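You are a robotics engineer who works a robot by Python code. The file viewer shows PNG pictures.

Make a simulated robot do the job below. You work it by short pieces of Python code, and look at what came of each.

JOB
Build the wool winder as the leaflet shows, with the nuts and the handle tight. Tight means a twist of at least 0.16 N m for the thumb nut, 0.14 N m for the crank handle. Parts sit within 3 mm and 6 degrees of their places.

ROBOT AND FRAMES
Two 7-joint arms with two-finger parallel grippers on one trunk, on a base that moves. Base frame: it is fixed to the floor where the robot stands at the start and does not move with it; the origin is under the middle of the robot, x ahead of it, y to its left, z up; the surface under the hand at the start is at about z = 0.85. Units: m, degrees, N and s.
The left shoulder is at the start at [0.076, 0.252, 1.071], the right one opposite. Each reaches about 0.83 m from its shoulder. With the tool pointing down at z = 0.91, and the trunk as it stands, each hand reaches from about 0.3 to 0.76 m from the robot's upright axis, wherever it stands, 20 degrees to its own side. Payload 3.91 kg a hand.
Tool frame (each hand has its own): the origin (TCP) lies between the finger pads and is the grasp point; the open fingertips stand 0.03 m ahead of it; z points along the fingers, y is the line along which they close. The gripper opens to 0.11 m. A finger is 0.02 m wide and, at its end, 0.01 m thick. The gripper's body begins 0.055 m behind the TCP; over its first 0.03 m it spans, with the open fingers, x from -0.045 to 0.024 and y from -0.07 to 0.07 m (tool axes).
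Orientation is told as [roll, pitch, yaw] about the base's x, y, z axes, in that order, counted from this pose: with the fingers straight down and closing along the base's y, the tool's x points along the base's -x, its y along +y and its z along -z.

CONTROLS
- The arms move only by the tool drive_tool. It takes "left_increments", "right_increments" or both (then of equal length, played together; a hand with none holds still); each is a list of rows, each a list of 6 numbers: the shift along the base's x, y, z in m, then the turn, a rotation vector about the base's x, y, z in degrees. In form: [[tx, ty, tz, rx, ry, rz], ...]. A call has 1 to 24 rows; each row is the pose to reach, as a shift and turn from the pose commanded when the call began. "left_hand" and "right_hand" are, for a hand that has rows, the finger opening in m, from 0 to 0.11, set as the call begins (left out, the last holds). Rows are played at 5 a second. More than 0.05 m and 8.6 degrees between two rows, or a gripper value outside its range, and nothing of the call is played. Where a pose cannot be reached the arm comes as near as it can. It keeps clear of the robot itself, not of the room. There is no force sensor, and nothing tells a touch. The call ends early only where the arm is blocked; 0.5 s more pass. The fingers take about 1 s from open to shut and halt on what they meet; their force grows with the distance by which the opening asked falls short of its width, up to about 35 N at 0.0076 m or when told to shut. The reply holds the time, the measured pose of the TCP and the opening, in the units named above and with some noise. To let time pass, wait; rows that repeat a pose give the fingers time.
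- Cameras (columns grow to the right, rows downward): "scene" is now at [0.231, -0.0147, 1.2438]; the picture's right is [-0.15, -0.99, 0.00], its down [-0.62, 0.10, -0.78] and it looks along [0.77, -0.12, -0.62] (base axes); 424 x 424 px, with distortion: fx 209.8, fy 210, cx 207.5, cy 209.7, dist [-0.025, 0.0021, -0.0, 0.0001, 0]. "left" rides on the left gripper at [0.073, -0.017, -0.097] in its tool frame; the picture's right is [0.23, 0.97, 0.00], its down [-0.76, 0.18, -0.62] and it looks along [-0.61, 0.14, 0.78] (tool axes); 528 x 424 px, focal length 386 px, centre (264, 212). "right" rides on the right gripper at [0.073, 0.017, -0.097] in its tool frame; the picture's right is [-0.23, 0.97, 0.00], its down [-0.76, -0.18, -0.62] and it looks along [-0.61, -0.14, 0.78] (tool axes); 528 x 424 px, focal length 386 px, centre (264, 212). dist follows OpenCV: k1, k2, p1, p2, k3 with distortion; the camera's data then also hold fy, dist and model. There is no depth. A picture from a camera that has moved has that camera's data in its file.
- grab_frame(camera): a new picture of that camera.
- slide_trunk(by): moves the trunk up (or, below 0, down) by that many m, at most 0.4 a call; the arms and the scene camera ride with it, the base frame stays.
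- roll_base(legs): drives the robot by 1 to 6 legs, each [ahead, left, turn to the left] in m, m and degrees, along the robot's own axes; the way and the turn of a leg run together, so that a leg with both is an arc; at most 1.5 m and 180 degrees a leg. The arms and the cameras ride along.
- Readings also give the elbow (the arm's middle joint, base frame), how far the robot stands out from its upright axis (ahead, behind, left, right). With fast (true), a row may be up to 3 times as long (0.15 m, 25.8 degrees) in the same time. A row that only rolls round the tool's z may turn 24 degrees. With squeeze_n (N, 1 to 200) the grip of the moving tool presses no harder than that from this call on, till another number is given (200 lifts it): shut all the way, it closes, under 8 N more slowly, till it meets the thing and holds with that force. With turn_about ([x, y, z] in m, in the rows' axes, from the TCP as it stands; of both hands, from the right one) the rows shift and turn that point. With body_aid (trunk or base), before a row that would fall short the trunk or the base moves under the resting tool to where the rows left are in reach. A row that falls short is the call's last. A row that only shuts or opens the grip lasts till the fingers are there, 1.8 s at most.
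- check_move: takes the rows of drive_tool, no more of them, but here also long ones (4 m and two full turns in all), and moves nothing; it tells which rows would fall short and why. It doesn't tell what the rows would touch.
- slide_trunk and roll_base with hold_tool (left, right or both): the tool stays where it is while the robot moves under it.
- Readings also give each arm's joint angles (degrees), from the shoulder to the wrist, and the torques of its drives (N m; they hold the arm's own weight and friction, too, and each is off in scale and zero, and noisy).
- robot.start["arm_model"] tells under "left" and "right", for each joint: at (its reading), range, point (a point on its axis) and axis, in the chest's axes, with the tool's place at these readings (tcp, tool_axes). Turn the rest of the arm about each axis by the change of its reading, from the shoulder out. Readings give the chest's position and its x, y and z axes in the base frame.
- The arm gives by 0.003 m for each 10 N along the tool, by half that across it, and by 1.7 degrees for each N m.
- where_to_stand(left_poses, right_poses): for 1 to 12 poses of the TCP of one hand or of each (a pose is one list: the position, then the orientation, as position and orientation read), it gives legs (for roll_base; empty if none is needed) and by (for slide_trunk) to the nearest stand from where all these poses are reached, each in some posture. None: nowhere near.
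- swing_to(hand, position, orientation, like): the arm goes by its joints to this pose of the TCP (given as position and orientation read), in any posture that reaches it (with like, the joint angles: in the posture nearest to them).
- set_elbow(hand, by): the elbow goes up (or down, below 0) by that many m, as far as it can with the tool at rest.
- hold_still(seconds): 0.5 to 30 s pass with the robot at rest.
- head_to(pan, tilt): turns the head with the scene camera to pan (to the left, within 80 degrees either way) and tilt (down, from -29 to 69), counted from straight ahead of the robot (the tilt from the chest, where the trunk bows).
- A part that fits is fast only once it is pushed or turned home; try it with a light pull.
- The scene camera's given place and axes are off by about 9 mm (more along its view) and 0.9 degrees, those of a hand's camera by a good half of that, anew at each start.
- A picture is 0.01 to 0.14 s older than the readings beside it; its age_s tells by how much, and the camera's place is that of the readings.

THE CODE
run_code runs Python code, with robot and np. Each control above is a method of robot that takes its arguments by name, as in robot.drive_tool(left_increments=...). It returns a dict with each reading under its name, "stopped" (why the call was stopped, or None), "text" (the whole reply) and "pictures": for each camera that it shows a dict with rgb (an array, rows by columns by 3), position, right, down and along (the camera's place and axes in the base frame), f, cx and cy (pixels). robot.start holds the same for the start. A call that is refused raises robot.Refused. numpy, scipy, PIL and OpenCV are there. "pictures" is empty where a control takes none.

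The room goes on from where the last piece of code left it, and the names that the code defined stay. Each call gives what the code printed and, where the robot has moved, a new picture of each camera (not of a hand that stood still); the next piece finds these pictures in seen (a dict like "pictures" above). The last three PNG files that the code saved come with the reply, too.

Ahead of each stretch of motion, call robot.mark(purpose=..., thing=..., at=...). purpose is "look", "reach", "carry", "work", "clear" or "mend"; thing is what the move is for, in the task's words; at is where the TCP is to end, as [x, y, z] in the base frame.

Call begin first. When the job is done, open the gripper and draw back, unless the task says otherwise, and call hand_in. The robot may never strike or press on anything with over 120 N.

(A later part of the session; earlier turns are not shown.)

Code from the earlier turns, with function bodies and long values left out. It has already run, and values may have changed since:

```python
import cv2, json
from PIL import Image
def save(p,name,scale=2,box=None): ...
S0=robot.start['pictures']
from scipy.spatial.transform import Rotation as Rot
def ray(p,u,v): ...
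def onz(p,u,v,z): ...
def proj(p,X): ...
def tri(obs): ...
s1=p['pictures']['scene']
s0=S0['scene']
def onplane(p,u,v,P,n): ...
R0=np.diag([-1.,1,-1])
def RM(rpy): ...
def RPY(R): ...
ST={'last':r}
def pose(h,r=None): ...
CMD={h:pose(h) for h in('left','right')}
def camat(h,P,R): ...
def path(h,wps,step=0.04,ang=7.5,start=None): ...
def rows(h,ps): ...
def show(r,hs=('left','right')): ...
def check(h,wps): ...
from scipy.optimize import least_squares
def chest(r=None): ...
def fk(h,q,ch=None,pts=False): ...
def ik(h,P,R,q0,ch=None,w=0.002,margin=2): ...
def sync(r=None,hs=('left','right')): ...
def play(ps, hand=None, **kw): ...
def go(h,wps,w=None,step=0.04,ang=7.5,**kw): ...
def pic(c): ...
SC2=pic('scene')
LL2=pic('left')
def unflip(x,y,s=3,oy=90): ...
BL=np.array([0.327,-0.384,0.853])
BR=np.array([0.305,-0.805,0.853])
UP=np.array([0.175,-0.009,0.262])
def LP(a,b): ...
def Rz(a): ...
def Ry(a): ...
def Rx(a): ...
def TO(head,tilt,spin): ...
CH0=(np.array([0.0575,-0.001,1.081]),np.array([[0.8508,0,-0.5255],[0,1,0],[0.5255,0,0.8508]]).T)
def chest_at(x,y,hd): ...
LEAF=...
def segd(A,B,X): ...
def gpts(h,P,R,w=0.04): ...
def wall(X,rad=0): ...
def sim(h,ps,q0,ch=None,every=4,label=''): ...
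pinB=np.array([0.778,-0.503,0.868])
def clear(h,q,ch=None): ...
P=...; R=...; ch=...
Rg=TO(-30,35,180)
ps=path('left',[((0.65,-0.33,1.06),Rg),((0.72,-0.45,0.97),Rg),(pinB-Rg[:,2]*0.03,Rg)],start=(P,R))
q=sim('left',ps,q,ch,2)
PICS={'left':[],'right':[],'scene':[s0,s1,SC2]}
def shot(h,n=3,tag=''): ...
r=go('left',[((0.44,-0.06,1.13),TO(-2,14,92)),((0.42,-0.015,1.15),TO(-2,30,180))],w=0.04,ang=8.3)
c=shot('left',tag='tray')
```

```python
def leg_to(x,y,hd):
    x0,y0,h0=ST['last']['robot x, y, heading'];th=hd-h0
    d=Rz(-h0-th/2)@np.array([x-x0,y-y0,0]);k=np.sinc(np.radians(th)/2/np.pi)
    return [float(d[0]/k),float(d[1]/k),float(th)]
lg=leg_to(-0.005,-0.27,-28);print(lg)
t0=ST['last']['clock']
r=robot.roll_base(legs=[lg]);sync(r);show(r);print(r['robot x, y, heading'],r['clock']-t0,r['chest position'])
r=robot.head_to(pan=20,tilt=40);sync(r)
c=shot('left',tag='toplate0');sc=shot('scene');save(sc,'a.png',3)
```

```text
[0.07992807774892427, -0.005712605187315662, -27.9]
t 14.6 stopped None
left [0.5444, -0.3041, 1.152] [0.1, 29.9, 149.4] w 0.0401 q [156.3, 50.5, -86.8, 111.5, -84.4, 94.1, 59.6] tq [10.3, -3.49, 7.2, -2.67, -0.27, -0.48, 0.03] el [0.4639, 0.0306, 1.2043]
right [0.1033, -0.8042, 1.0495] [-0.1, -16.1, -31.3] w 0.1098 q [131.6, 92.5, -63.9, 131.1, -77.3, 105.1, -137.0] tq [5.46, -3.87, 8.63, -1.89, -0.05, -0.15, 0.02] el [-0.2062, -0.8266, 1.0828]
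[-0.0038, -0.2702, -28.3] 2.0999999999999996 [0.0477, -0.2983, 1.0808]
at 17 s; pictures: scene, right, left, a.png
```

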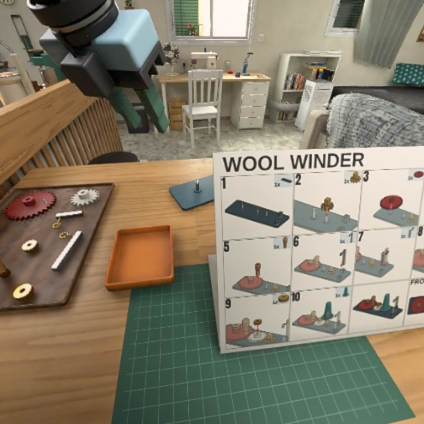

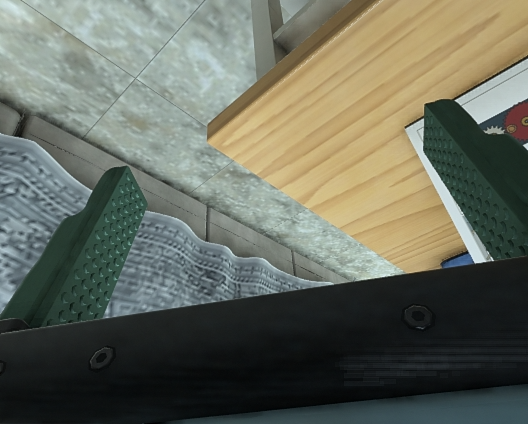

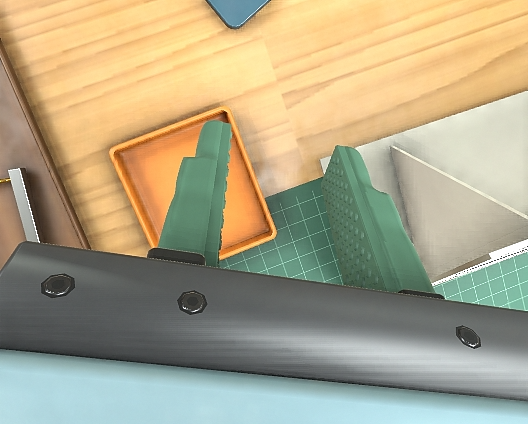

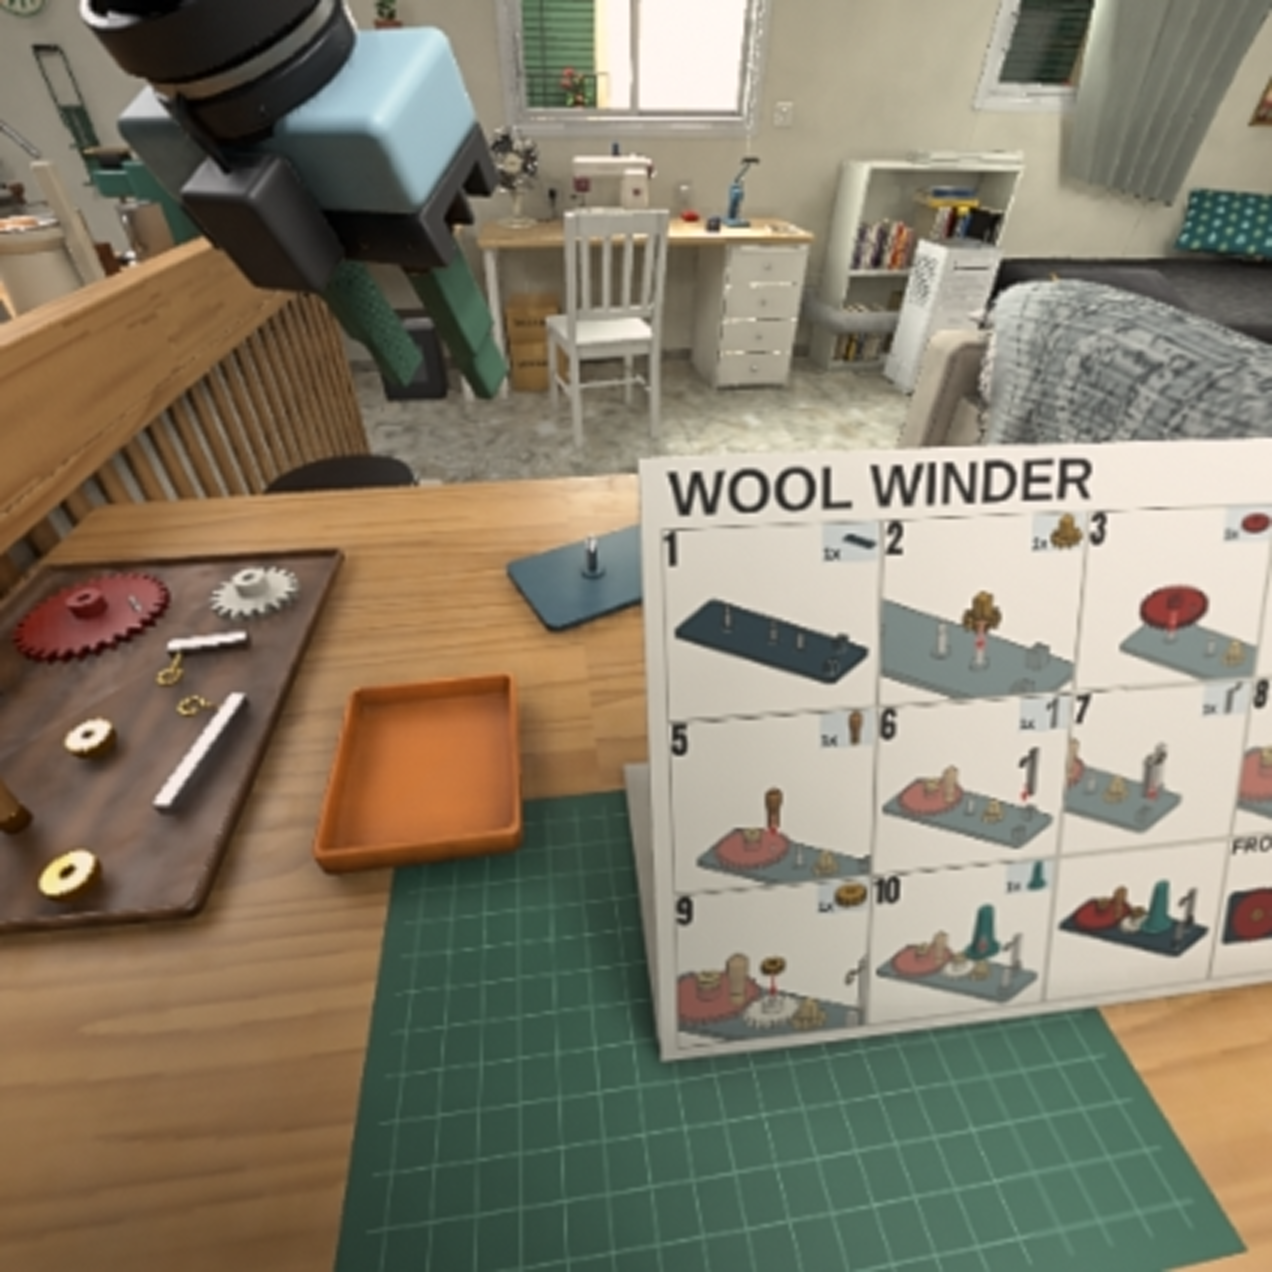

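```python
nL=np.cross(BR-BL,UP);nL/=np.linalg.norm(nL)
print('leaf TL',onplane(sc,213,153,BL,nL),LP(0,1),'plate corner',onz(c,234,29,0.856),onz(sc,184,209.5,0.852),'pinA',onz(sc,197.5,191,0.858))
print('leaf top in left cam',proj(c,[LP(0,1),LP(0.05,1)]))
Rg=TO(-30,35,180)
r=go('left',[((0.65,-0.335,1.07),Rg),((0.715,-0.44,0.985),Rg)],step=0.035);show(r,['left'])
print(clear('left',r['left_joint angles']))
c=shot('left',tag='plate1');save(c,'a.png',2)
```

```text
leaf TL [ 0.4949 -0.4013  1.105 ] [ 0.502 -0.393  1.115] plate corner [ 0.6745 -0.3548  0.856 ] [ 0.6773 -0.3524  0.852 ] pinA [ 0.755  -0.4005  0.858 ]
leaf top in left cam [[468.6582 217.0942]
 [511.6985 203.3672]]
t 18.8 stopped None
left [0.7164, -0.4392, 0.9841] [0.2, 35.1, 150.1] w 0.0401 q [134.2, 31.3, -97.2, 77.7, -105.5, 66.9, 49.5] tq [17.46, -0.97, 8.27, -0.55, -0.26, -0.67, -0.02] el [0.5116, -0.097, 1.1249]
leaf 0.060 wall 0.248 table 0.152 E [0.511, -0.096, 1.126]
at 19 s; pictures: scene, left, a.png
```

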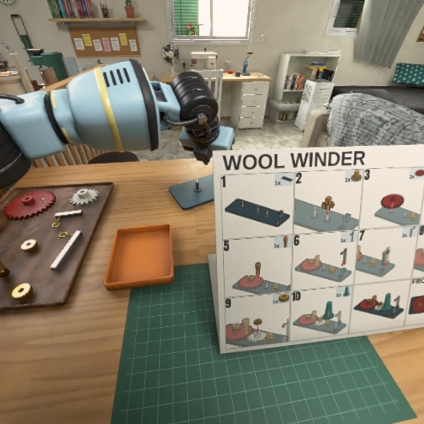

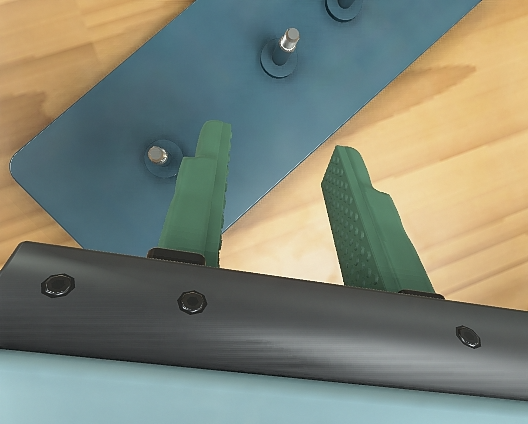

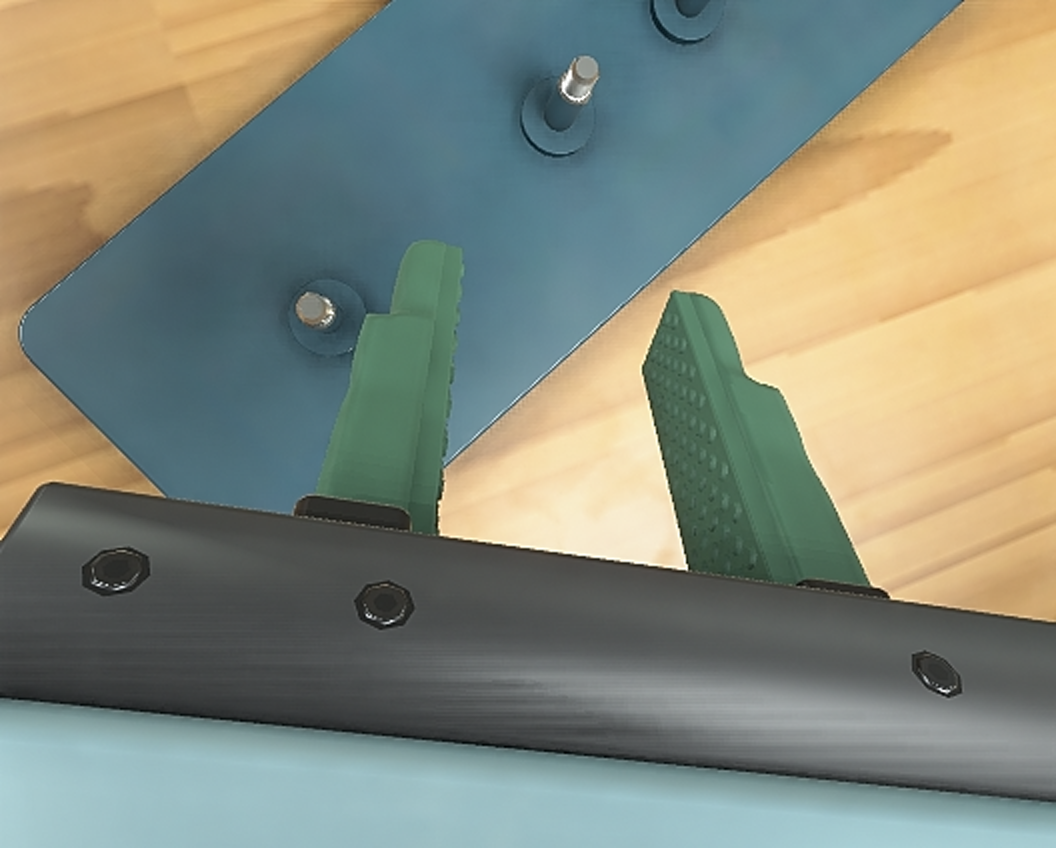

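```python
def camR(c): return np.stack([c['right'],c['down'],c['along']],1)
for c in PICS['left']:
    print(c['tag'],(c['R'].T@(c['position']-c['P'])*1000).round(1),(c['R'].T@c['along']),(c['R'].T@c['right']))
a=[pic('left') for i in range(3)];print([x['position'] for x in a])
ct=camat('left',np.zeros(3),np.eye(3))
for w in(0.04,0.11):
    print(w,proj(ct,[[x,s*w/2,0.03] for s in(1,-1) for x in(0.01,-0.01)]).round(1).tolist())
def crop(c,box,s=8,grid=10,pts=None):
    im=c['rgb'] if isinstance(c,dict) else c
    x0,y0,x1,y1=[int(b) for b in box];x0=max(x0,0);y0=max(y0,0)
    im=cv2.resize(im[y0:y1,x0:x1],None,fx=s,fy=s,interpolation=cv2.INTER_CUBIC).copy()
    if grid:
        for x in range(-(-x0//grid)*grid,x1,grid):
            X=int((x-x0+.5)*s);cv2.line(im,(X,0),(X,8),(255,255,0),1);cv2.putText(im,str(x),(X-12,20),0,0.38,(255,255,0),1)
        for y in range(-(-y0//grid)*grid,y1,grid):
            Y=int((y-y0+.5)*s);cv2.line(im,(0,Y),(8,Y),(255,255,0),1);cv2.putText(im,str(y),(10,Y+4),0,0.38,(255,255,0),1)
    if pts is not None:
        for u,v in np.atleast_2d(pts): cv2.circle(im,(int((u-x0+.5)*s*4),int((v-y0+.5)*s*4)),5,(255,0,255),-1,cv2.LINE_AA,2)
    return im
def out(ims,name):
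    if not isinstance(ims,list): ims=[ims]
    H=max(i.shape[0] for i in ims)
    Image.fromarray(np.hstack([np.pad(i,((0,H-i.shape[0]),(0,4),(0,0))) for i in ims])).save(name)
c=PICS['left'][-1]
out([crop(c,(185,110,245,200)),crop(c,(310,135,380,215))],'a.png')
out([crop(PICS['left'][0],(90,90,150,180)),crop(PICS['left'][0],(385,150,455,230))],'b.png')
out([crop(c,(250,15,320,90)),crop(c,(135,130,195,190))],'c.png')
```

```text
start [ 72.7 -18.2 -96.9] [-0.6071  0.1403  0.7821] [0.2264 0.974  0.001 ]
LL2 [ 73.9 -18.1 -97.7] [-0.6061  0.1411  0.7828] [0.2269 0.9739 0.0002]
tray [ 72.5 -16.6 -96.8] [-0.6077  0.142   0.7814] [0.2277 0.9737 0.0001]
toplate0 [ 74.3 -15.8 -96.9] [-0.6056  0.1421  0.7829] [ 0.2285  0.9736 -0.0001]
plate1 [ 74.1 -15.6 -97.8] [-0.6062  0.14    0.7828] [0.2259 0.9742 0.0007]
[array([ 0.7282, -0.4276,  1.1067]), array([ 0.7282, -0.4276,  1.1067]), array([ 0.7282, -0.4276,  1.1067])]
0.04 [[326.4, 145.7], [310.3, 188.9], [219.4, 123.0], [211.3, 169.6]]
0.11 [[413.4, 164.2], [391.1, 204.6], [118.3, 101.6], [118.5, 151.6]]
at 19 s; pictures: a.png, b.png, c.png
```

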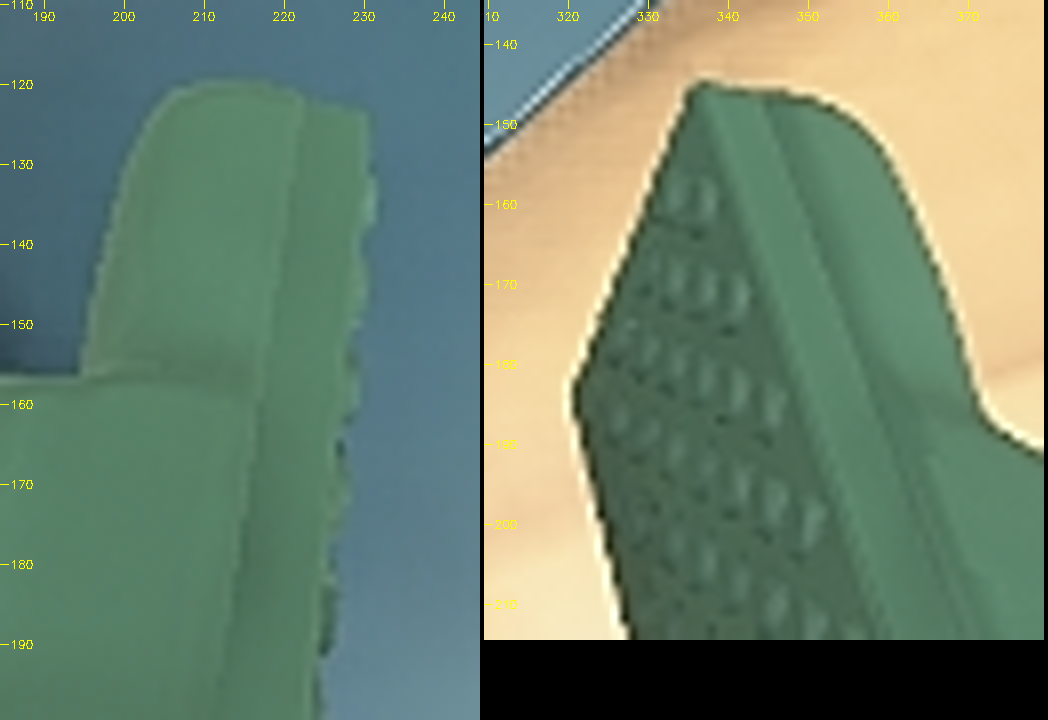

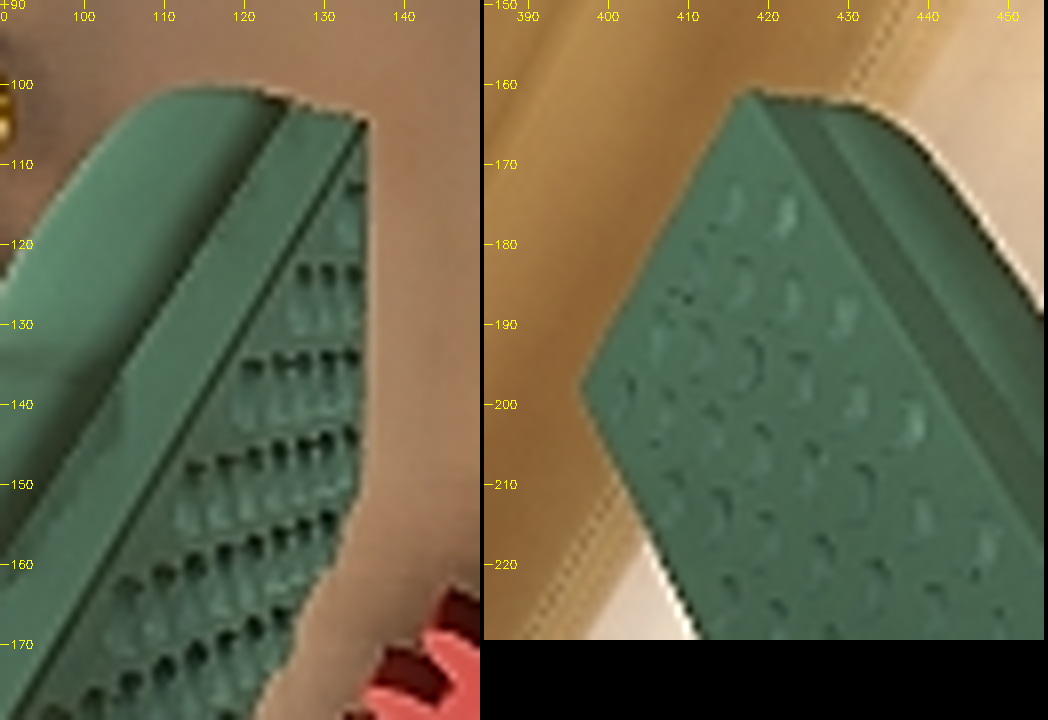

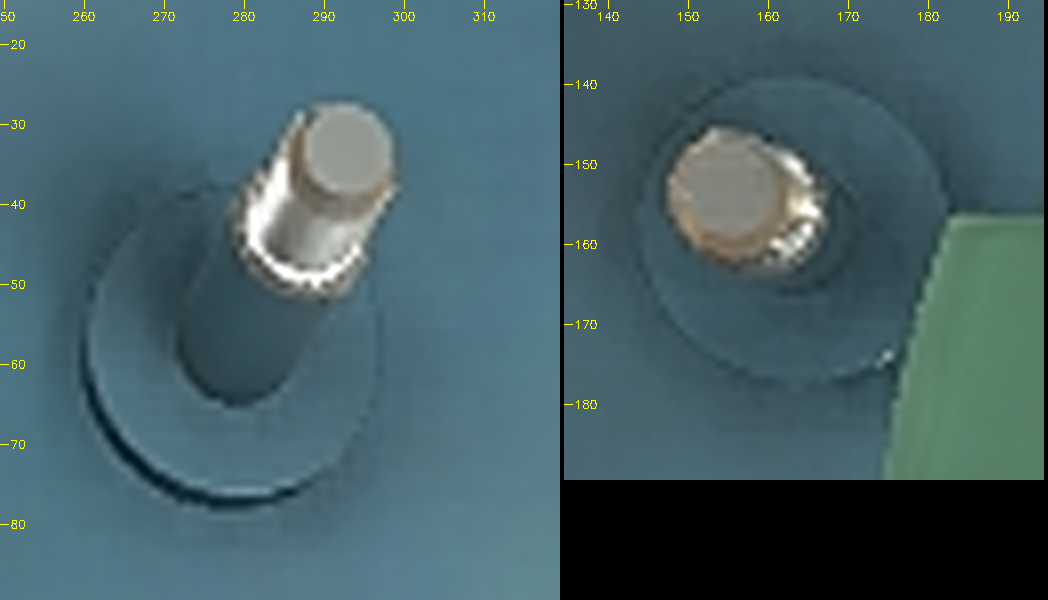

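```python
NOM={}
for h,s in(('left',-1),('right',1)):
    a=np.array([-0.073,-0.017*s,0.094]);
    al=np.array([-0.6066,-0.1412*s,0.7824]);al/=np.linalg.norm(al)
    rt=np.cross([0,0,1.],-al);rt/=np.linalg.norm(rt)
    if rt[1]<0: rt=-rt
    NOM[h]=(np.array([0.0733,0.0170*s,-0.0972]),np.stack([rt,np.cross(al,rt),al],1));print(NOM[h][1].T)
DEL={'left':np.zeros(6),'right':np.zeros(6)}
def toolpose(c,h):
    R=camR(c)@NOM[h][1].T;u,_,vt=np.linalg.svd(R);R=u@vt
    return c['position']-R@NOM[h][0],R
def mount(h,d=None):
    d=DEL[h] if d is None else d
    return NOM[h][0]+d[:3],Rot.from_rotvec(d[3:]).as_matrix()@NOM[h][1]
def mkcam(h,P,R,d=None,rgb=None):
    t,M=mount(h,d);C=R@M
    return dict(position=P+R@t,right=C[:,0],down=C[:,1],along=C[:,2],f=385.5,cx=CX,cy=CY,rgb=rgb)
CX,CY=263.5,211.5
def cal(c,h,d=None): return mkcam(h,*toolpose(c,h),d,c['rgb'])
def tcam(h,d=None,rgb=None): return mkcam(h,np.zeros(3),np.eye(3),d,rgb)
def gmask(h,w):
    m=np.full((424,528),255,np.uint8);ct=tcam(h)
    for s in(1,-1):
        p=proj(ct,[[x,s*(w/2+y),z] for x in(-.014,.014) for y in(-.003,.02) for z in(.033,-.05)])
        cv2.fillConvexPoly(m,cv2.convexHull(p.astype(np.int32)),0)
    poly=[(0,232),(528,300),(528,424),(0,424)] if h=='left' else [(0,312),(528,245),(528,424),(0,424)]
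    cv2.fillConvexPoly(m,np.array(poly,np.int32),0);return m
def ortho(c,h,z,x0,x1,y0,y1,res=0.0007):
    xs=np.arange(x1,x0,-res);ys=np.arange(y1,y0,-res);X,Y=np.meshgrid(xs,ys,indexing='ij')
    cc=cal(c,h) if h!='scene' else c
    Pw=np.stack([X.ravel(),Y.ravel(),np.full(X.size,z)],1)
    uv=proj(cc,Pw).reshape(*X.shape,2).astype(np.float32)
    im=cv2.remap(c['rgb'],uv[...,0],uv[...,1],cv2.INTER_CUBIC)
    m=cv2.remap(gmask(h,c['w']) if h!='scene' else np.full((424,424),255,np.uint8),uv[...,0],uv[...,1],cv2.INTER_NEAREST)
    m[((Pw-cc['position'])@cc['along']).reshape(X.shape)<0.02]=0
    return im,m,uv
def matches(ca,cb,h,z=0.852,box=(0.18,0.95,-0.75,0.2),hb=None,res=0.0008,W=13,S=12,thr=0.85):
    A,ma,uva=ortho(ca,h,z,*box,res=res);B,mb,uvb=ortho(cb,hb or h,z,*box,res=res)
    def prep(I):
        g=cv2.cvtColor(I,cv2.COLOR_RGB2GRAY).astype(np.float32);g=np.log(g+20)
        return cv2.GaussianBlur(g,(0,0),0.9)-cv2.GaussianBlur(g,(0,0),5)
    ga,gb=prep(A),prep(B)
    m=cv2.erode(cv2.bitwise_and(ma,mb),np.ones((2*(W+6)+1,)*2,np.uint8));m[:W+S+1]=0;m[-W-S-1:]=0;m[:,:W+S+1]=0;m[:,-W-S-1:]=0
    if not m.any(): return []
    pts=cv2.goodFeaturesToTrack(ga,60,0.003,16,mask=m,blockSize=15);o=[]
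    for x,y in([] if pts is None else pts[:,0].astype(int)):
        cc=cv2.matchTemplate(gb[y-W-S:y+W+S+1,x-W-S:x+W+S+1],ga[y-W:y+W+1,x-W:x+W+1],cv2.TM_CCOEFF_NORMED)
        _,mx,_,(j,i)=cv2.minMaxLoc(cc)
        if mx<thr or min(i,j)==0 or max(i,j)==2*S: continue
        g=np.array([cc[i,j+1]-cc[i,j-1],cc[i+1,j]-cc[i-1,j]])/2
        hxy=(cc[i+1,j+1]+cc[i-1,j-1]-cc[i+1,j-1]-cc[i-1,j+1])/4
        H=np.array([[cc[i,j+1]+cc[i,j-1]-2*mx,hxy],[hxy,cc[i+1,j]+cc[i-1,j]-2*mx]])
        if np.linalg.eigvalsh(-H)[0]<0.03: continue
        d=-np.linalg.solve(H,g);xb,yb=x+j-S+d[0],y+i-S+d[1]
        o.append((uva[y,x].astype(float),np.array([cv2.getRectSubPix(np.ascontiguousarray(uvb[...,k]),(1,1),(float(xb),float(yb)))[0,0] for k in(0,1)],float),mx))
    return o
FING={'left':[(0.0401,1,1,336.3,144.3),(0.0401,1,-1,320.3,183),(0.0401,-1,1,230.3,122.7),(0.1099,1,1,417.8,160.7),(0.1099,1,-1,396.4,198),(0.1099,-1,1,135.5,104.3),(0.1099,-1,-1,135.2,149)],'right':[]}
def fres(h,d,fp):
    ct=tcam(h,d)
    return np.concatenate([proj(ct,[sx*fp[0],sy*(w/2+fp[1]),0.03+fp[2]])-[u,v] for w,sy,sx,u,v in FING[h]])
def f(x): return np.r_[fres('left',x[:6],x[6:])/0.6,x[:3]/0.003,x[3:6]/0.007,(x[6]-0.01)/0.001,x[7]/0.0007,x[8]/0.0007]
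s=least_squares(f,np.r_[np.zeros(6),0.01,0,0],x_scale=0.001);print(s.x*1000,s.fun.round(1));DEL['left']=s.x[:6]
L=PICS['left'];M={}
for i in range(len(L)):
    for j in range(i+1,len(L)):
        m=matches(L[i],L[j],'left')
        if m: M[i,j]=m;print(i,j,len(m),np.array([np.r_[tri([(cal(L[i],'left'),*a),(cal(L[j],'left'),*b)])[0],tri([(cal(L[i],'left'),*a),(cal(L[j],'left'),*b)])[1][0]] for a,b,_ in m[:8]]))
c=cal(L[-1],'left')
print('B collar',onz(c,279,56.7,0.860),'A collar',onz(c,163.3,158.2,0.860),'Btop',onplane(c,292.7,33,onz(c,279,56.7,0.860),np.array([.866,-.5,0])))
```

```text
[[ 0.2267  0.974  -0.    ]
 [-0.762   0.1774 -0.6228]
 [-0.6066  0.1412  0.7824]]
[[-0.2267  0.974   0.    ]
 [-0.762  -0.1774 -0.6228]
 [-0.6066 -0.1412  0.7824]]
[ 2.2504 -6.2104 -6.4278 -3.9522 -4.084   8.8749  9.5707  0.7451  0.35  ] [-1.4 -0.2  0.2  1.   0.3  0.4 -0.4  0.2  1.3 -0.2  0.3 -1.  -0.4 -0.
  0.8 -2.1 -2.1 -0.6 -0.6  1.3 -0.4  1.1  0.5]
1 2 2 [[ 0.4708 -0.0398  0.851   0.0027]
 [ 0.4612 -0.0486  0.8508  0.0027]]
2 3 1 [[ 0.4394 -0.3525  0.842   0.0004]]
B collar [ 0.7915 -0.4894  0.86  ] A collar [ 0.7547 -0.3971  0.86  ] Btop [ 0.7912 -0.4899  0.9005]
at 19 s; pictures: none, as the robot has not moved
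```

```python
G=np.array([0.7915,-0.4894,0.881])-0.018*Rg[:,2]
print(G,check('left',[(G-0.04*Rg[:,2],Rg),(G,Rg)]))
r=go('left',[(G-0.04*Rg[:,2],Rg)],step=0.03);show(r,['left']);print(clear('left',r['left_joint angles']))
c=shot('left',tag='plate2');print(toolpose(c,'left')[0],CMD['left'][0],toolpose(PICS['left'][-2],'left')[0])
out(crop(c,(130,0,400,230),4,20,proj(cal(c,'left'),[[0.7915,-0.4894,z] for z in(0.86,0.9005)])),'a.png')
```

```text
[ 0.7826 -0.4842  0.8957] every row is in reach
t 19.8 stopped None
left [0.7641, -0.4742, 0.9269] [0.2, 35.1, 150.1] w 0.0401 q [126.8, 21.7, -96.9, 57.8, -105.3, 59.6, 40.6] tq [19.63, -0.05, 7.01, 0.02, -0.15, -0.75, 0.03] el [0.5097, -0.1547, 1.089]
leaf 0.076 wall 0.248 table 0.096 E [0.509, -0.154, 1.089]
[ 0.7638 -0.4734  0.9261] [ 0.7627 -0.4728  0.9285] [ 0.7161 -0.4405  0.9851]
at 20 s; pictures: scene, left, a.png
```

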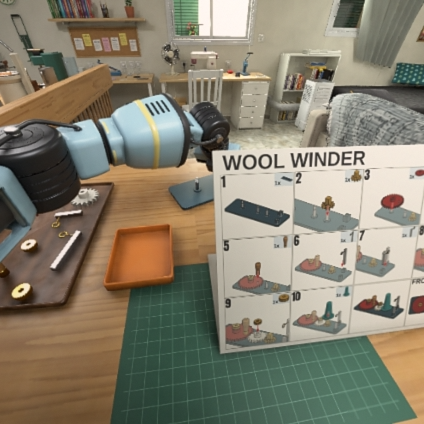

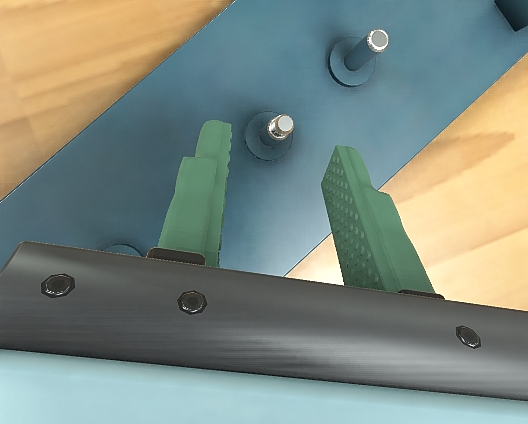

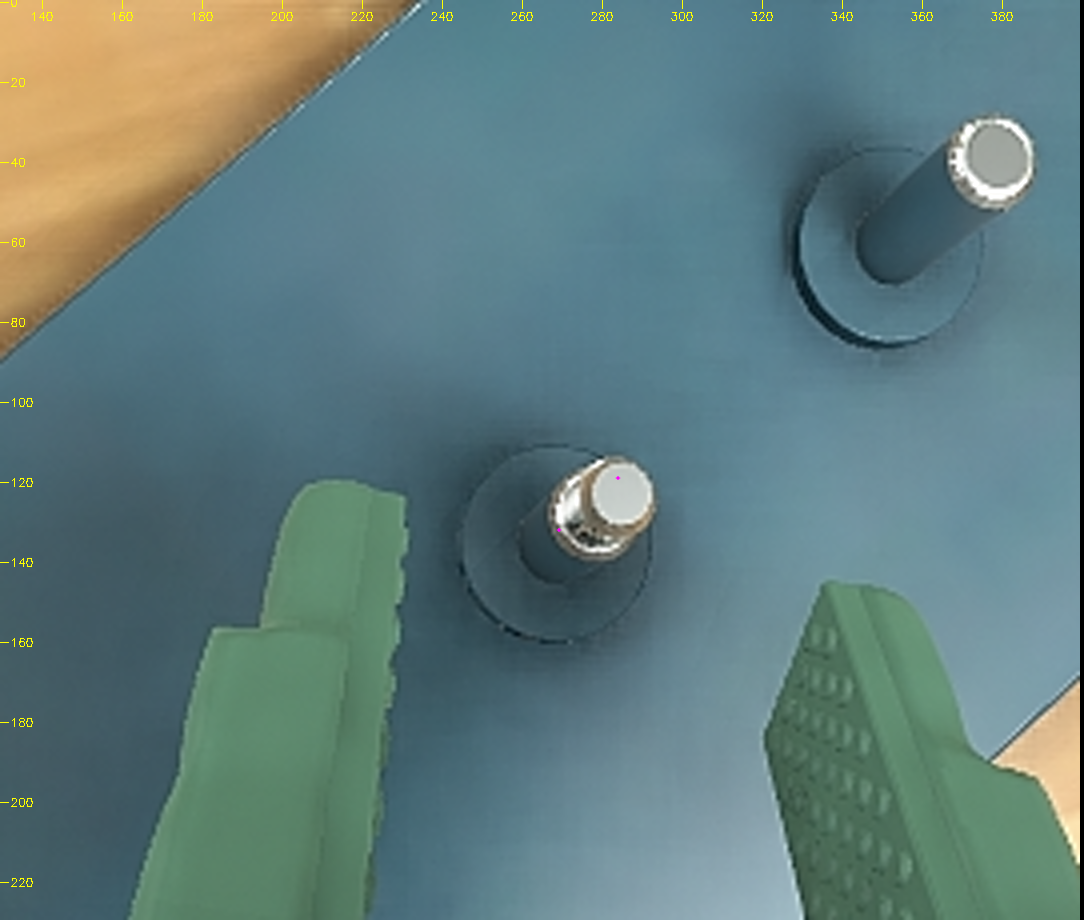

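```python
c1,c2=cal(L[-2],'left'),cal(L[-1],'left')
print('B collar',tri([(c1,279,56.7),(c2,268.7,135)]),'B top',tri([(c1,292.7,33),(c2,285,122.7)]))
for z in(0.858,0.862,0.866): print(z,onz(c1,279,56.7,z),onz(c2,268.7,135,z),'C',onz(c2,352.3,60.7,z),'A',onz(c1,163.3,158.2,z))
# scale: collar 37 px in c1, 47.7 px in c2
for cc,px in((c1,37),(c2,47.7)):
    print((np.array([0.79,-0.489,0.862])-cc['position'])@cc['along'], px)
```

```text
B collar (array([ 0.7896, -0.4873,  0.8676]), [0.0, 0.0]) B top (array([ 0.7895, -0.488 ,  0.9064]), [0.0, 0.0])
0.858 [ 0.792  -0.4899  0.858 ] [ 0.7903 -0.489   0.858 ] C [ 0.8118 -0.543   0.858 ] A [ 0.7548 -0.3969  0.858 ]
0.862 [ 0.791  -0.4889  0.862 ] [ 0.79   -0.4883  0.862 ] C [ 0.8111 -0.5412  0.862 ] A [ 0.7545 -0.3973  0.862 ]
0.866 [ 0.79   -0.4878  0.866 ] [ 0.7898 -0.4876  0.866 ] C [ 0.8104 -0.5394  0.866 ] A [ 0.7541 -0.3977  0.866 ]
0.24799894700102607 37
0.19195923082505215 47.7
at 20 s; pictures: none, as the robot has not moved
```

```python
def grip(h,w,n=1,**kw):
    r=play({h:[CMD[h]]*n},{h:w},**kw);return r
G=np.array([0.7895,-0.488,0.885])-0.018*Rg[:,2]
r=go('left',[(G,Rg)],w=0.028,step=0.015);show(r,['left'])
c=shot('left',tag='plate3');print(toolpose(c,'left')[0],CMD['left'][0])
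r=grip('left',0.0);show(r,['left'])
c=shot('left',tag='plate4');print(toolpose(c,'left')[0],CMD['left'][0])
out([crop(L[-2],(180,60,420,280),3,20),crop(L[-1],(180,60,420,280),3,20)],'a.png')
```

```text
t 20.7 stopped None
left [0.7801, -0.484, 0.8983] [0.2, 35.1, 150.0] w 0.0281 q [123.3, 17.2, -96.4, 48.0, -104.5, 56.3, 35.6] tq [20.42, 0.55, 5.67, -0.02, -0.15, -0.73, 0.06] el [0.5031, -0.1812, 1.0696]
[ 0.7806 -0.4849  0.8991] [ 0.7806 -0.4828  0.8997]
t 21.2 stopped None
left [0.7815, -0.4831, 0.899] [0.2, 35.2, 149.9] w 0.0095 q [123.4, 17.3, -96.4, 48.2, -104.4, 56.4, 35.5] tq [19.69, -0.85, 6.08, -0.44, 0.06, -0.6, 0.04] el [0.504, -0.1802, 1.0704]
[ 0.7814 -0.4841  0.8992] [ 0.7806 -0.4828  0.8997]
at 21 s; pictures: scene, left, a.png
```

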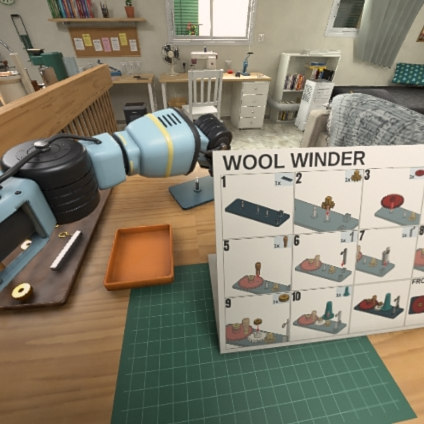

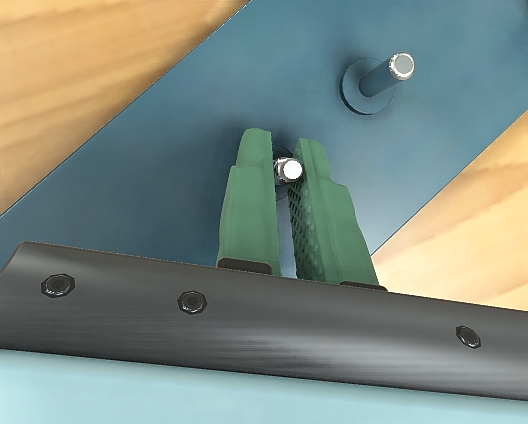

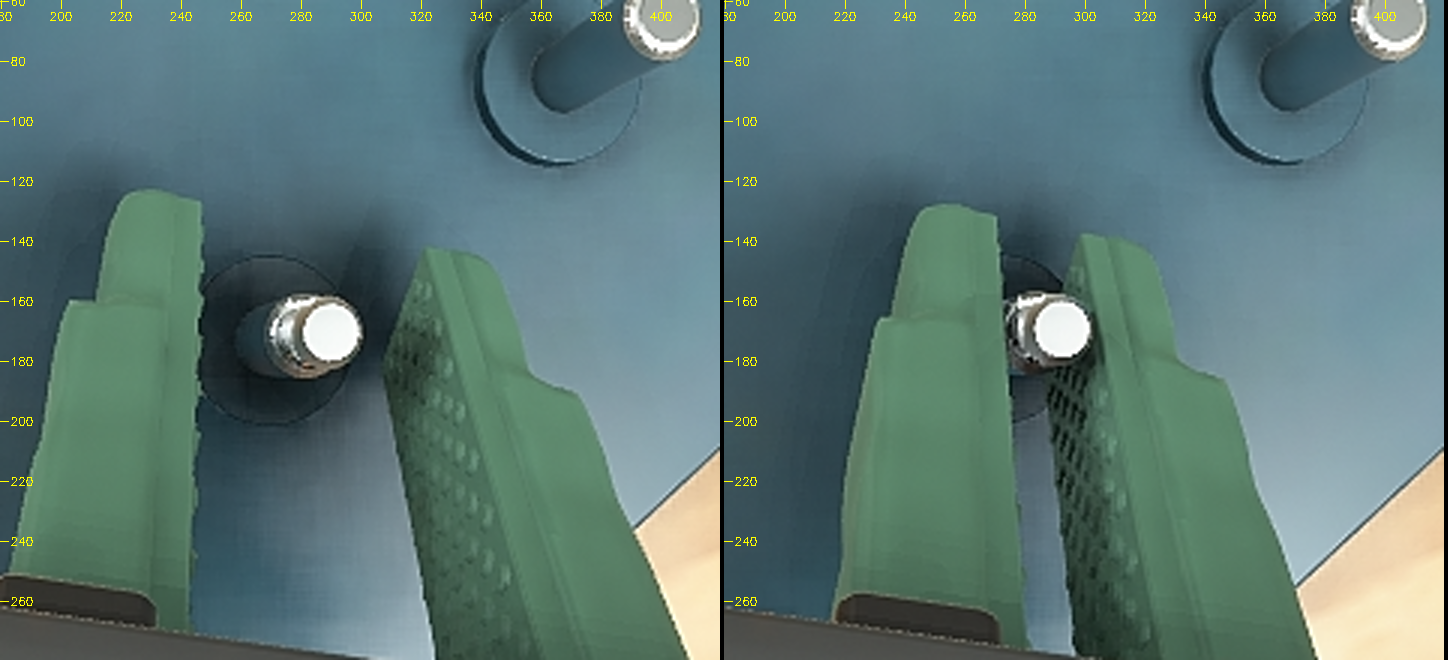

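```python
robot.mark(purpose="carry", thing="base plate", at=[0.33,-0.04,0.90])
P=CMD['left'][0]
r=go('left',[(P+[0,0,0.008],None,0.004)]);show(r,['left'])
c=shot('left',tag='plate5');print(toolpose(c,'left')[0],CMD['left'][0])
out([crop(L[-2],(0,0,528,290),1,0),crop(L[-1],(0,0,528,290),1,0)],'a.png')
```

```text
t 21.9 stopped None
left [0.7815, -0.4832, 0.8991] [0.1, 34.9, 149.8] w 0.0095 q [123.5, 17.2, -96.4, 48.1, -104.3, 56.7, 35.4] tq [30.7, 0.46, 10.26, -2.17, -1.14, -2.16, -0.05] el [0.5031, -0.1807, 1.0724]
[ 0.78   -0.4848  0.8997] [ 0.7806 -0.4828  0.9077]
at 22 s; pictures: scene, a.png
```

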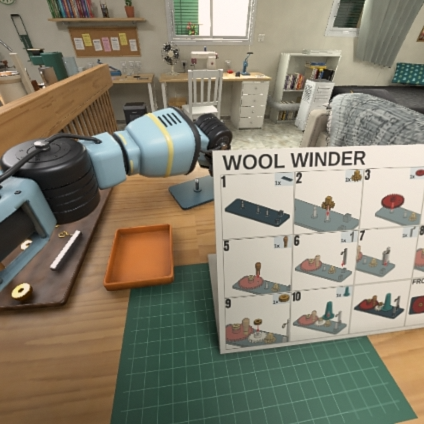

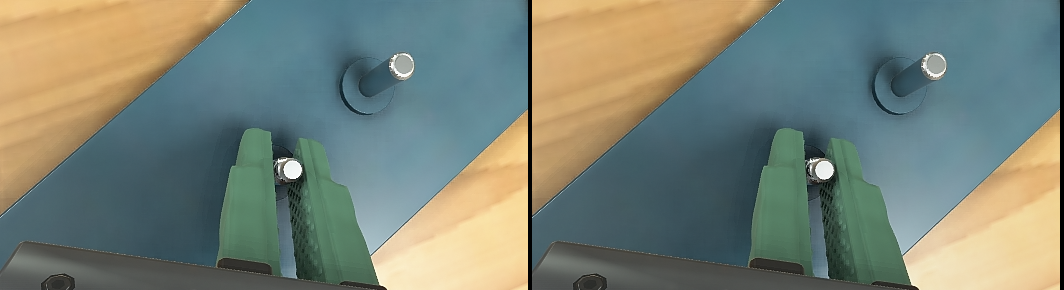

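```python
def jac(h,q,ch=None,off=0.0):
    P,R=fk(h,q,ch);P=P+R[:,2]*off;J=np.zeros((6,7))
    for i in range(7):
        dq=np.array(q,float);dq[i]+=0.01;p,r_=fk(h,dq,ch);p=p+r_[:,2]*off
        J[:3,i]=(p-P)/np.radians(0.01);J[3:,i]=Rot.from_matrix(r_@R.T).as_rotvec()/np.radians(0.01)
    return J
SIG=np.array([0.45,0.45,0.4,0.3,0.1,0.08,0.04])
def force(h,dt,q=None,off=0.02):
    J=jac(h,q or ST['last'][h+'_joint angles'],off=off)
    F=np.linalg.lstsq(J[:3].T/SIG[:,None],np.array(dt)/SIG,rcond=None)[0];return F
t0_=np.mean([[20.42,0.55,5.67,-0.02,-0.15,-0.73,0.06],[19.69,-0.85,6.08,-0.44,0.06,-0.6,0.04]],0)
dt=np.array(r['left_joint torques'])-t0_
print(dt,force('left',dt));print(jac('left',r['left_joint angles'],off=0.02)[:3].round(3))
out([crop(s0,(260,155,380,220),8,0)],'a.png')
```

```text
[10.645  0.61   4.385 -1.94  -1.095 -1.495 -0.1  ] [ 2.1624  0.1759 14.4267]
[[ 0.161  0.401 -0.046 -0.325 -0.144 -0.06  -0.   ]
 [-0.088  0.602 -0.195 -0.276 -0.082  0.176 -0.   ]
 [ 0.726  0.002  0.276 -0.041 -0.058 -0.098  0.   ]]
at 22 s; pictures: a.png
```

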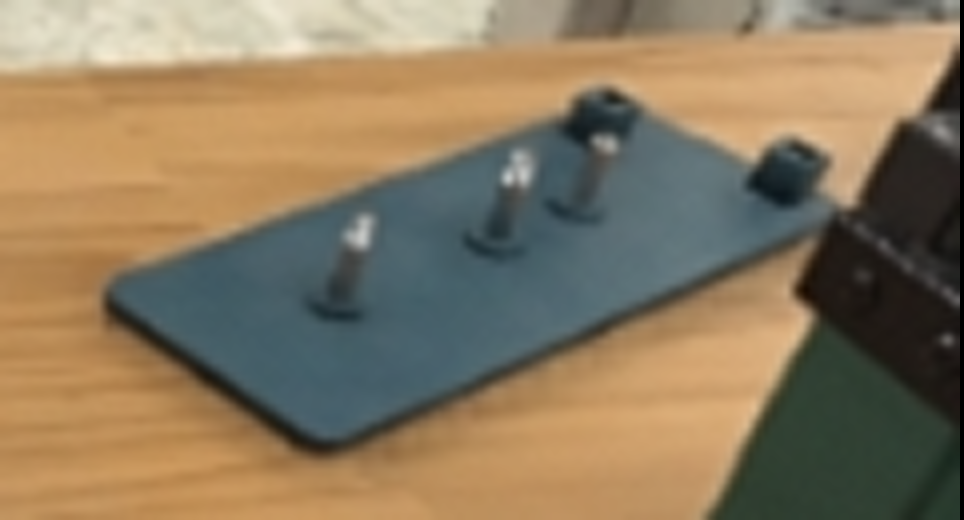

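```python
P=CMD['left'][0]
r=go('left',[(P+[-0.0035,0.002,0.0],None,0.002)]);show(r,['left'])
c=shot('left',tag='plate6');print(toolpose(c,'left')[0],CMD['left'][0])
print(force('left',np.array(r['left_joint torques'])-t0_))
d=np.abs(L[-1]['rgb'].astype(int)-L[-2]['rgb'].astype(int)).clip(0,60).astype(np.uint8)*4
out([crop(L[-1],(0,0,528,290),1,0),crop(d,(0,0,528,290),1,0)],'a.png')
```

```text
t 22.7 stopped None
left [0.7815, -0.4832, 0.8991] [0.1, 34.8, 149.8] w 0.0095 q [123.6, 17.6, -96.4, 49.0, -104.6, 56.9, 36.0] tq [28.75, 0.59, 9.62, -1.18, -0.43, -0.79, 0.02] el [0.5067, -0.1799, 1.0705]
[ 0.78   -0.4849  0.8997] [ 0.7771 -0.4808  0.9077]
[-5.2358  5.1867 14.0394]
at 23 s; pictures: scene, a.png
```

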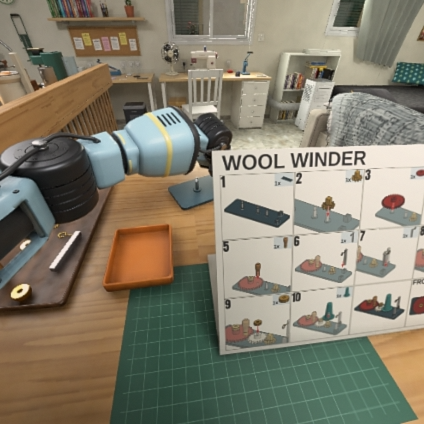

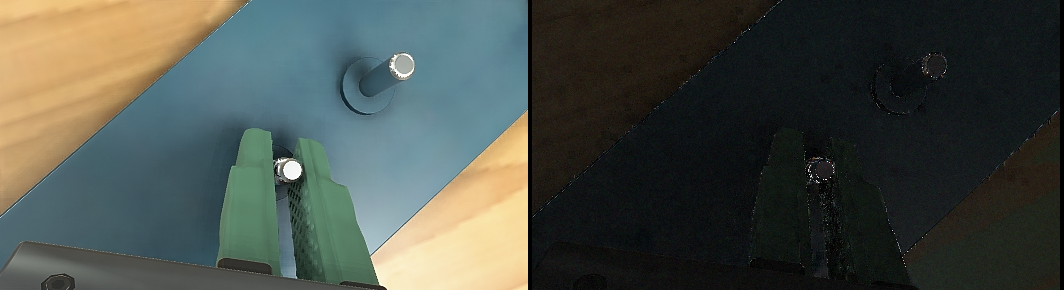

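```python
P=CMD['left'][0]
r=go('left',[(P+[0,0,0.008],None,0.003)]);show(r,['left'])
c=shot('left',tag='plate7');print(toolpose(c,'left')[0],CMD['left'][0])
print(force('left',np.array(r['left_joint torques'])-t0_))
d=np.abs(L[-1]['rgb'].astype(int)-L[-2]['rgb'].astype(int)).clip(0,60).astype(np.uint8)*4
out([crop(L[-1],(0,0,528,290),1,0),crop(d,(0,0,528,290),1,0)],'a.png')
```

```text
t 23.8 stopped None
left [0.7794, -0.4794, 0.9001] [0.2, 34.0, 150.1] w 0.0095 q [123.9, 18.0, -96.2, 49.4, -104.1, 57.8, 35.8] tq [40.63, -1.04, 15.24, -1.05, -1.73, -3.56, -0.01] el [0.5033, -0.1757, 1.0743]
[ 0.7795 -0.4809  0.9   ] [ 0.7771 -0.4808  0.9157]
[-0.2682 -0.8717 29.1799]
at 24 s; pictures: scene, left, a.png
```

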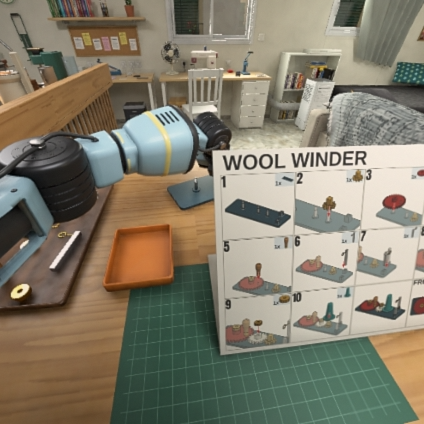

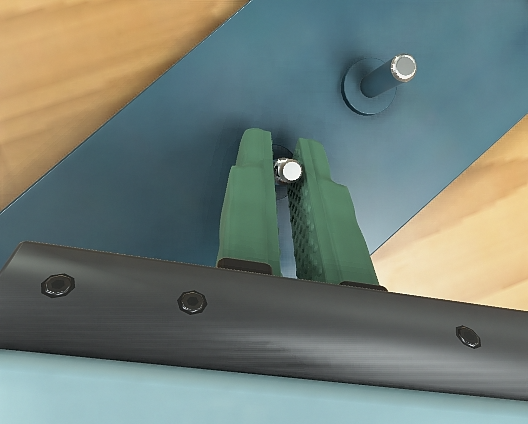

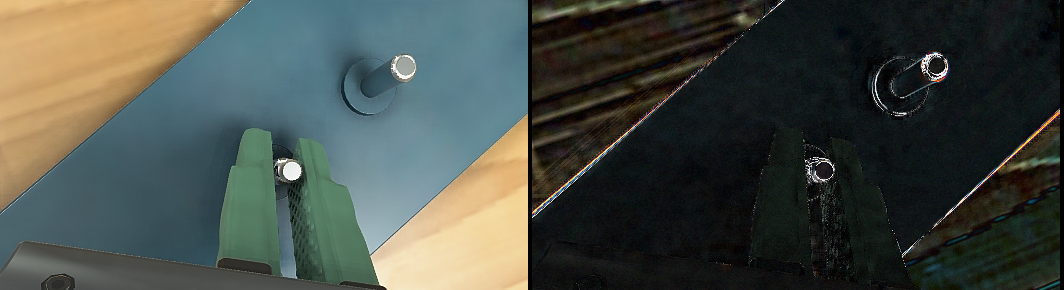

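```python
def emu(h,stand,poses):
    x0,y0,h0=ST['last']['robot x, y, heading'];x,y,hd=stand;Q=Rz(h0-hd)
    ps=[(np.array([x0,y0,0])+Q@(np.array(P)-[x,y,0]),Q@R) for P,R in poses]
    return robot.check_move(**{h+'_increments':rows(h,ps)})['text'][:230]
for stand in[(0,-0.2,0),(-0.03,-0.2,0),(0,-0.25,-10),(0,-0.15,0)]:
    print(stand)
    for nm,xy in(('A',(0.35,0.035)),('B',(0.35,-0.06)),('C',(0.35,-0.115))):
        print(nm,emu('left',stand,[((0.45,xy[1],1.0),TO(-20,10,180))]+[((*xy,0.92),TO(0,0,s)) for s in(150,230,290,200,110,20)]+[((*xy,0.99),TO(0,0,60))]))
```

```text
(0, -0.2, 0)
A left hand would fall short: row 4 (row 4: joint 1, 7 at its end (1 is at the shoulder); short by 0.001 m and 11.0 degrees; another posture of the arm reaches the last pose; with body_aid the robot looks for a place from which the 
B left hand would fall short: row 4, 5 (row 4: joint 1, 7 at its end (1 is at the shoulder); short by 0.001 m and 22.0 degrees; another posture of the arm reaches the last pose; with body_aid the robot looks for a place from which t
C left hand would fall short: row 4, 5 (row 4: joint 1, 7 at its end (1 is at the shoulder); short by 0.002 m and 24.0 degrees; another posture of the arm reaches the last pose; with body_aid the robot looks for a place from which t
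(-0.03, -0.2, 0)
A left hand would fall short: row 4 (row 4: joint 1, 7 at its end (1 is at the shoulder); short by 0.001 m and 6.0 degrees; another posture of the arm reaches the last pose; with body_aid the robot looks for a place from which the r
B left hand would fall short: row 4, 5 (row 4: joint 1, 7 at its end (1 is at the shoulder); short by 0.001 m and 16.0 degrees; another posture of the arm reaches the last pose; with body_aid the robot looks for a place from which t
C left hand would fall short: row 4, 5 (row 4: joint 1, 7 at its end (1 is at the shoulder); short by 0.002 m and 17.0 degrees; another posture of the arm reaches the last pose; with body_aid the robot looks for a place from which t
(0, -0.25, -10)
A left hand would fall short: row 2, 3, 4, 5, 6, 7, 8 (row 2: joint 4 at its end (1 is at the shoulder); short by 0.023 m and 2.0 degrees; another posture of the arm reaches the last pose; with body_aid the robot looks for a place f
B left hand would fall short: row 2, 3, 4, 5, 6, 7, 8 (row 2: joint 4 at its end (1 is at the shoulder); short by 0.027 m and 3.0 degrees; another posture of the arm reaches the last pose; with body_aid the robot looks for a place f
C left hand would fall short: row 3, 4, 5, 6, 7 (row 3: joint 4 at its end (1 is at the shoulder); short by 0.002 m and 77.0 degrees; another posture of the arm reaches the last pose; with body_aid the robot looks for a place from w
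(0, -0.15, 0)
A left hand would fall short: row 4, 5 (row 4: joint 1, 7 at its end (1 is at the shoulder); short by 0.002 m and 17.0 degrees; another posture of the arm reaches the last pose; with body_aid the robot looks for a place from which t
B left hand would fall short: row 4, 5 (row 4: joint 1, 7 at its end (1 is at the shoulder); short by 0.002 m and 24.0 degrees; another posture of the arm reaches the last pose; with body_aid the robot looks for a place from which t
C left hand would fall short: row 4, 5 (row 4: joint 1, 7 at its end (1 is at the shoulder); short by 0.002 m and 24.0 degrees; another posture of the arm reaches the last pose; with body_aid the robot looks for a place from which t
at 24 s; pictures: scene
```

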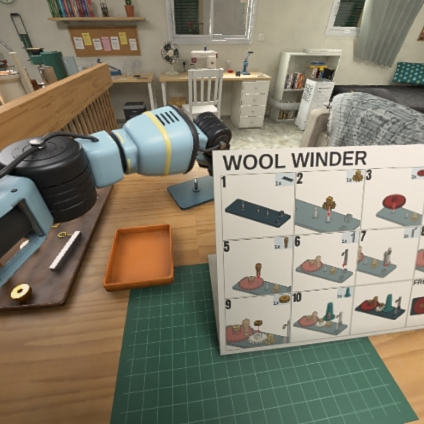

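```python
cs=[cal(x,'left') for x in L]
print('dish rim',tri([(cs[3],109,150.5),(cs[2],429,15)]),tri([(cs[3],229,107.5),(sc,171,225.5)]),tri([(cs[3],277,236.5),(cs[2],504,168)]))
print('handle top',tri([(cs[1],433,148),(cs[2],210.5,43.5)]),'nut2',tri([(cs[1],366.5,46.5),(cs[2],266,121)]))
def smooth(ps,start,n=None):
    # resample a pose path with eased start and end
    pts=[start]+ps;n=n or len(ps);s=np.linspace(0,1,n+1)[1:];s=(0.5-0.5*np.cos(np.pi*s))*0.6+0.4*s;o=[]
    for t in s*(len(pts)-1):
        i=min(int(t),len(pts)-2);a=t-i;(p,r_),(p2,r2)=pts[i],pts[i+1]
        o.append((p+(p2-p)*a,Rot.from_rotvec(Rot.from_matrix(r2@r_.T).as_rotvec()*a).as_matrix()@r_))
    return o
P=CMD['left'][0]
ps=path('left',[(P+[-0.002,0.004,0.016],None,0.008),((0.715,-0.31,0.936),TO(-42,35,180))],step=0.02)
ps=smooth(ps,CMD['left']);print(len(ps))
q=sim('left',ps,ST['last']['left_joint angles'])
r=play({'left':ps});show(r,['left'])
c=shot('left',tag='plate8');print(toolpose(c,'left')[0],CMD['left'][0])
sc=shot('scene');save(sc,'a.png',6,(100,150,240,260))
```

```text
dish rim (array([ 0.6016, -0.1882,  0.8709]), [0.0011, 0.0011]) (array([ 0.603 , -0.3161,  0.8651]), [0.0008, 0.0008]) (array([ 0.4576, -0.3175,  0.8683]), [0.0017, 0.0017])
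handle top (array([0.5227, 0.0272, 0.9138]), [0.0015, 0.0015]) nut2 (array([ 0.4705, -0.0391,  0.8529]), [0.0025, 0.0025])
12
 3 [ 0.772 -0.469  0.932] [ 127   22  -96   57 -105   60   38] err 0.000 0.0 leaf 0.082 wall 0.249 table 0.101 E [0.513, -0.154, 1.09]
 7 [ 0.738 -0.373  0.934] [ 129   43  -96   84 -105   60   38] err 0.000 0.0 leaf 0.116 wall 0.197 table 0.104 E [0.515, -0.03, 1.093]
 11 [ 0.715 -0.31   0.936] [ 130   56  -96   96 -103   59   32] err 0.000 0.0 leaf 0.148 wall 0.129 table 0.105 E [0.495, 0.039, 1.091]
t 27.5 stopped None
left [0.7156, -0.3093, 0.9327] [0.0, 34.6, 137.9] w 0.0094 q [128.6, 55.2, -95.6, 95.3, -103.3, 59.0, 31.1] tq [31.64, -2.22, 23.77, -1.35, -1.7, -4.02, 0.05] el [0.4936, 0.0408, 1.0926]
[ 0.7149 -0.3104  0.934 ] [ 0.715 -0.31   0.936]
at 28 s; pictures: scene, left, a.png
```

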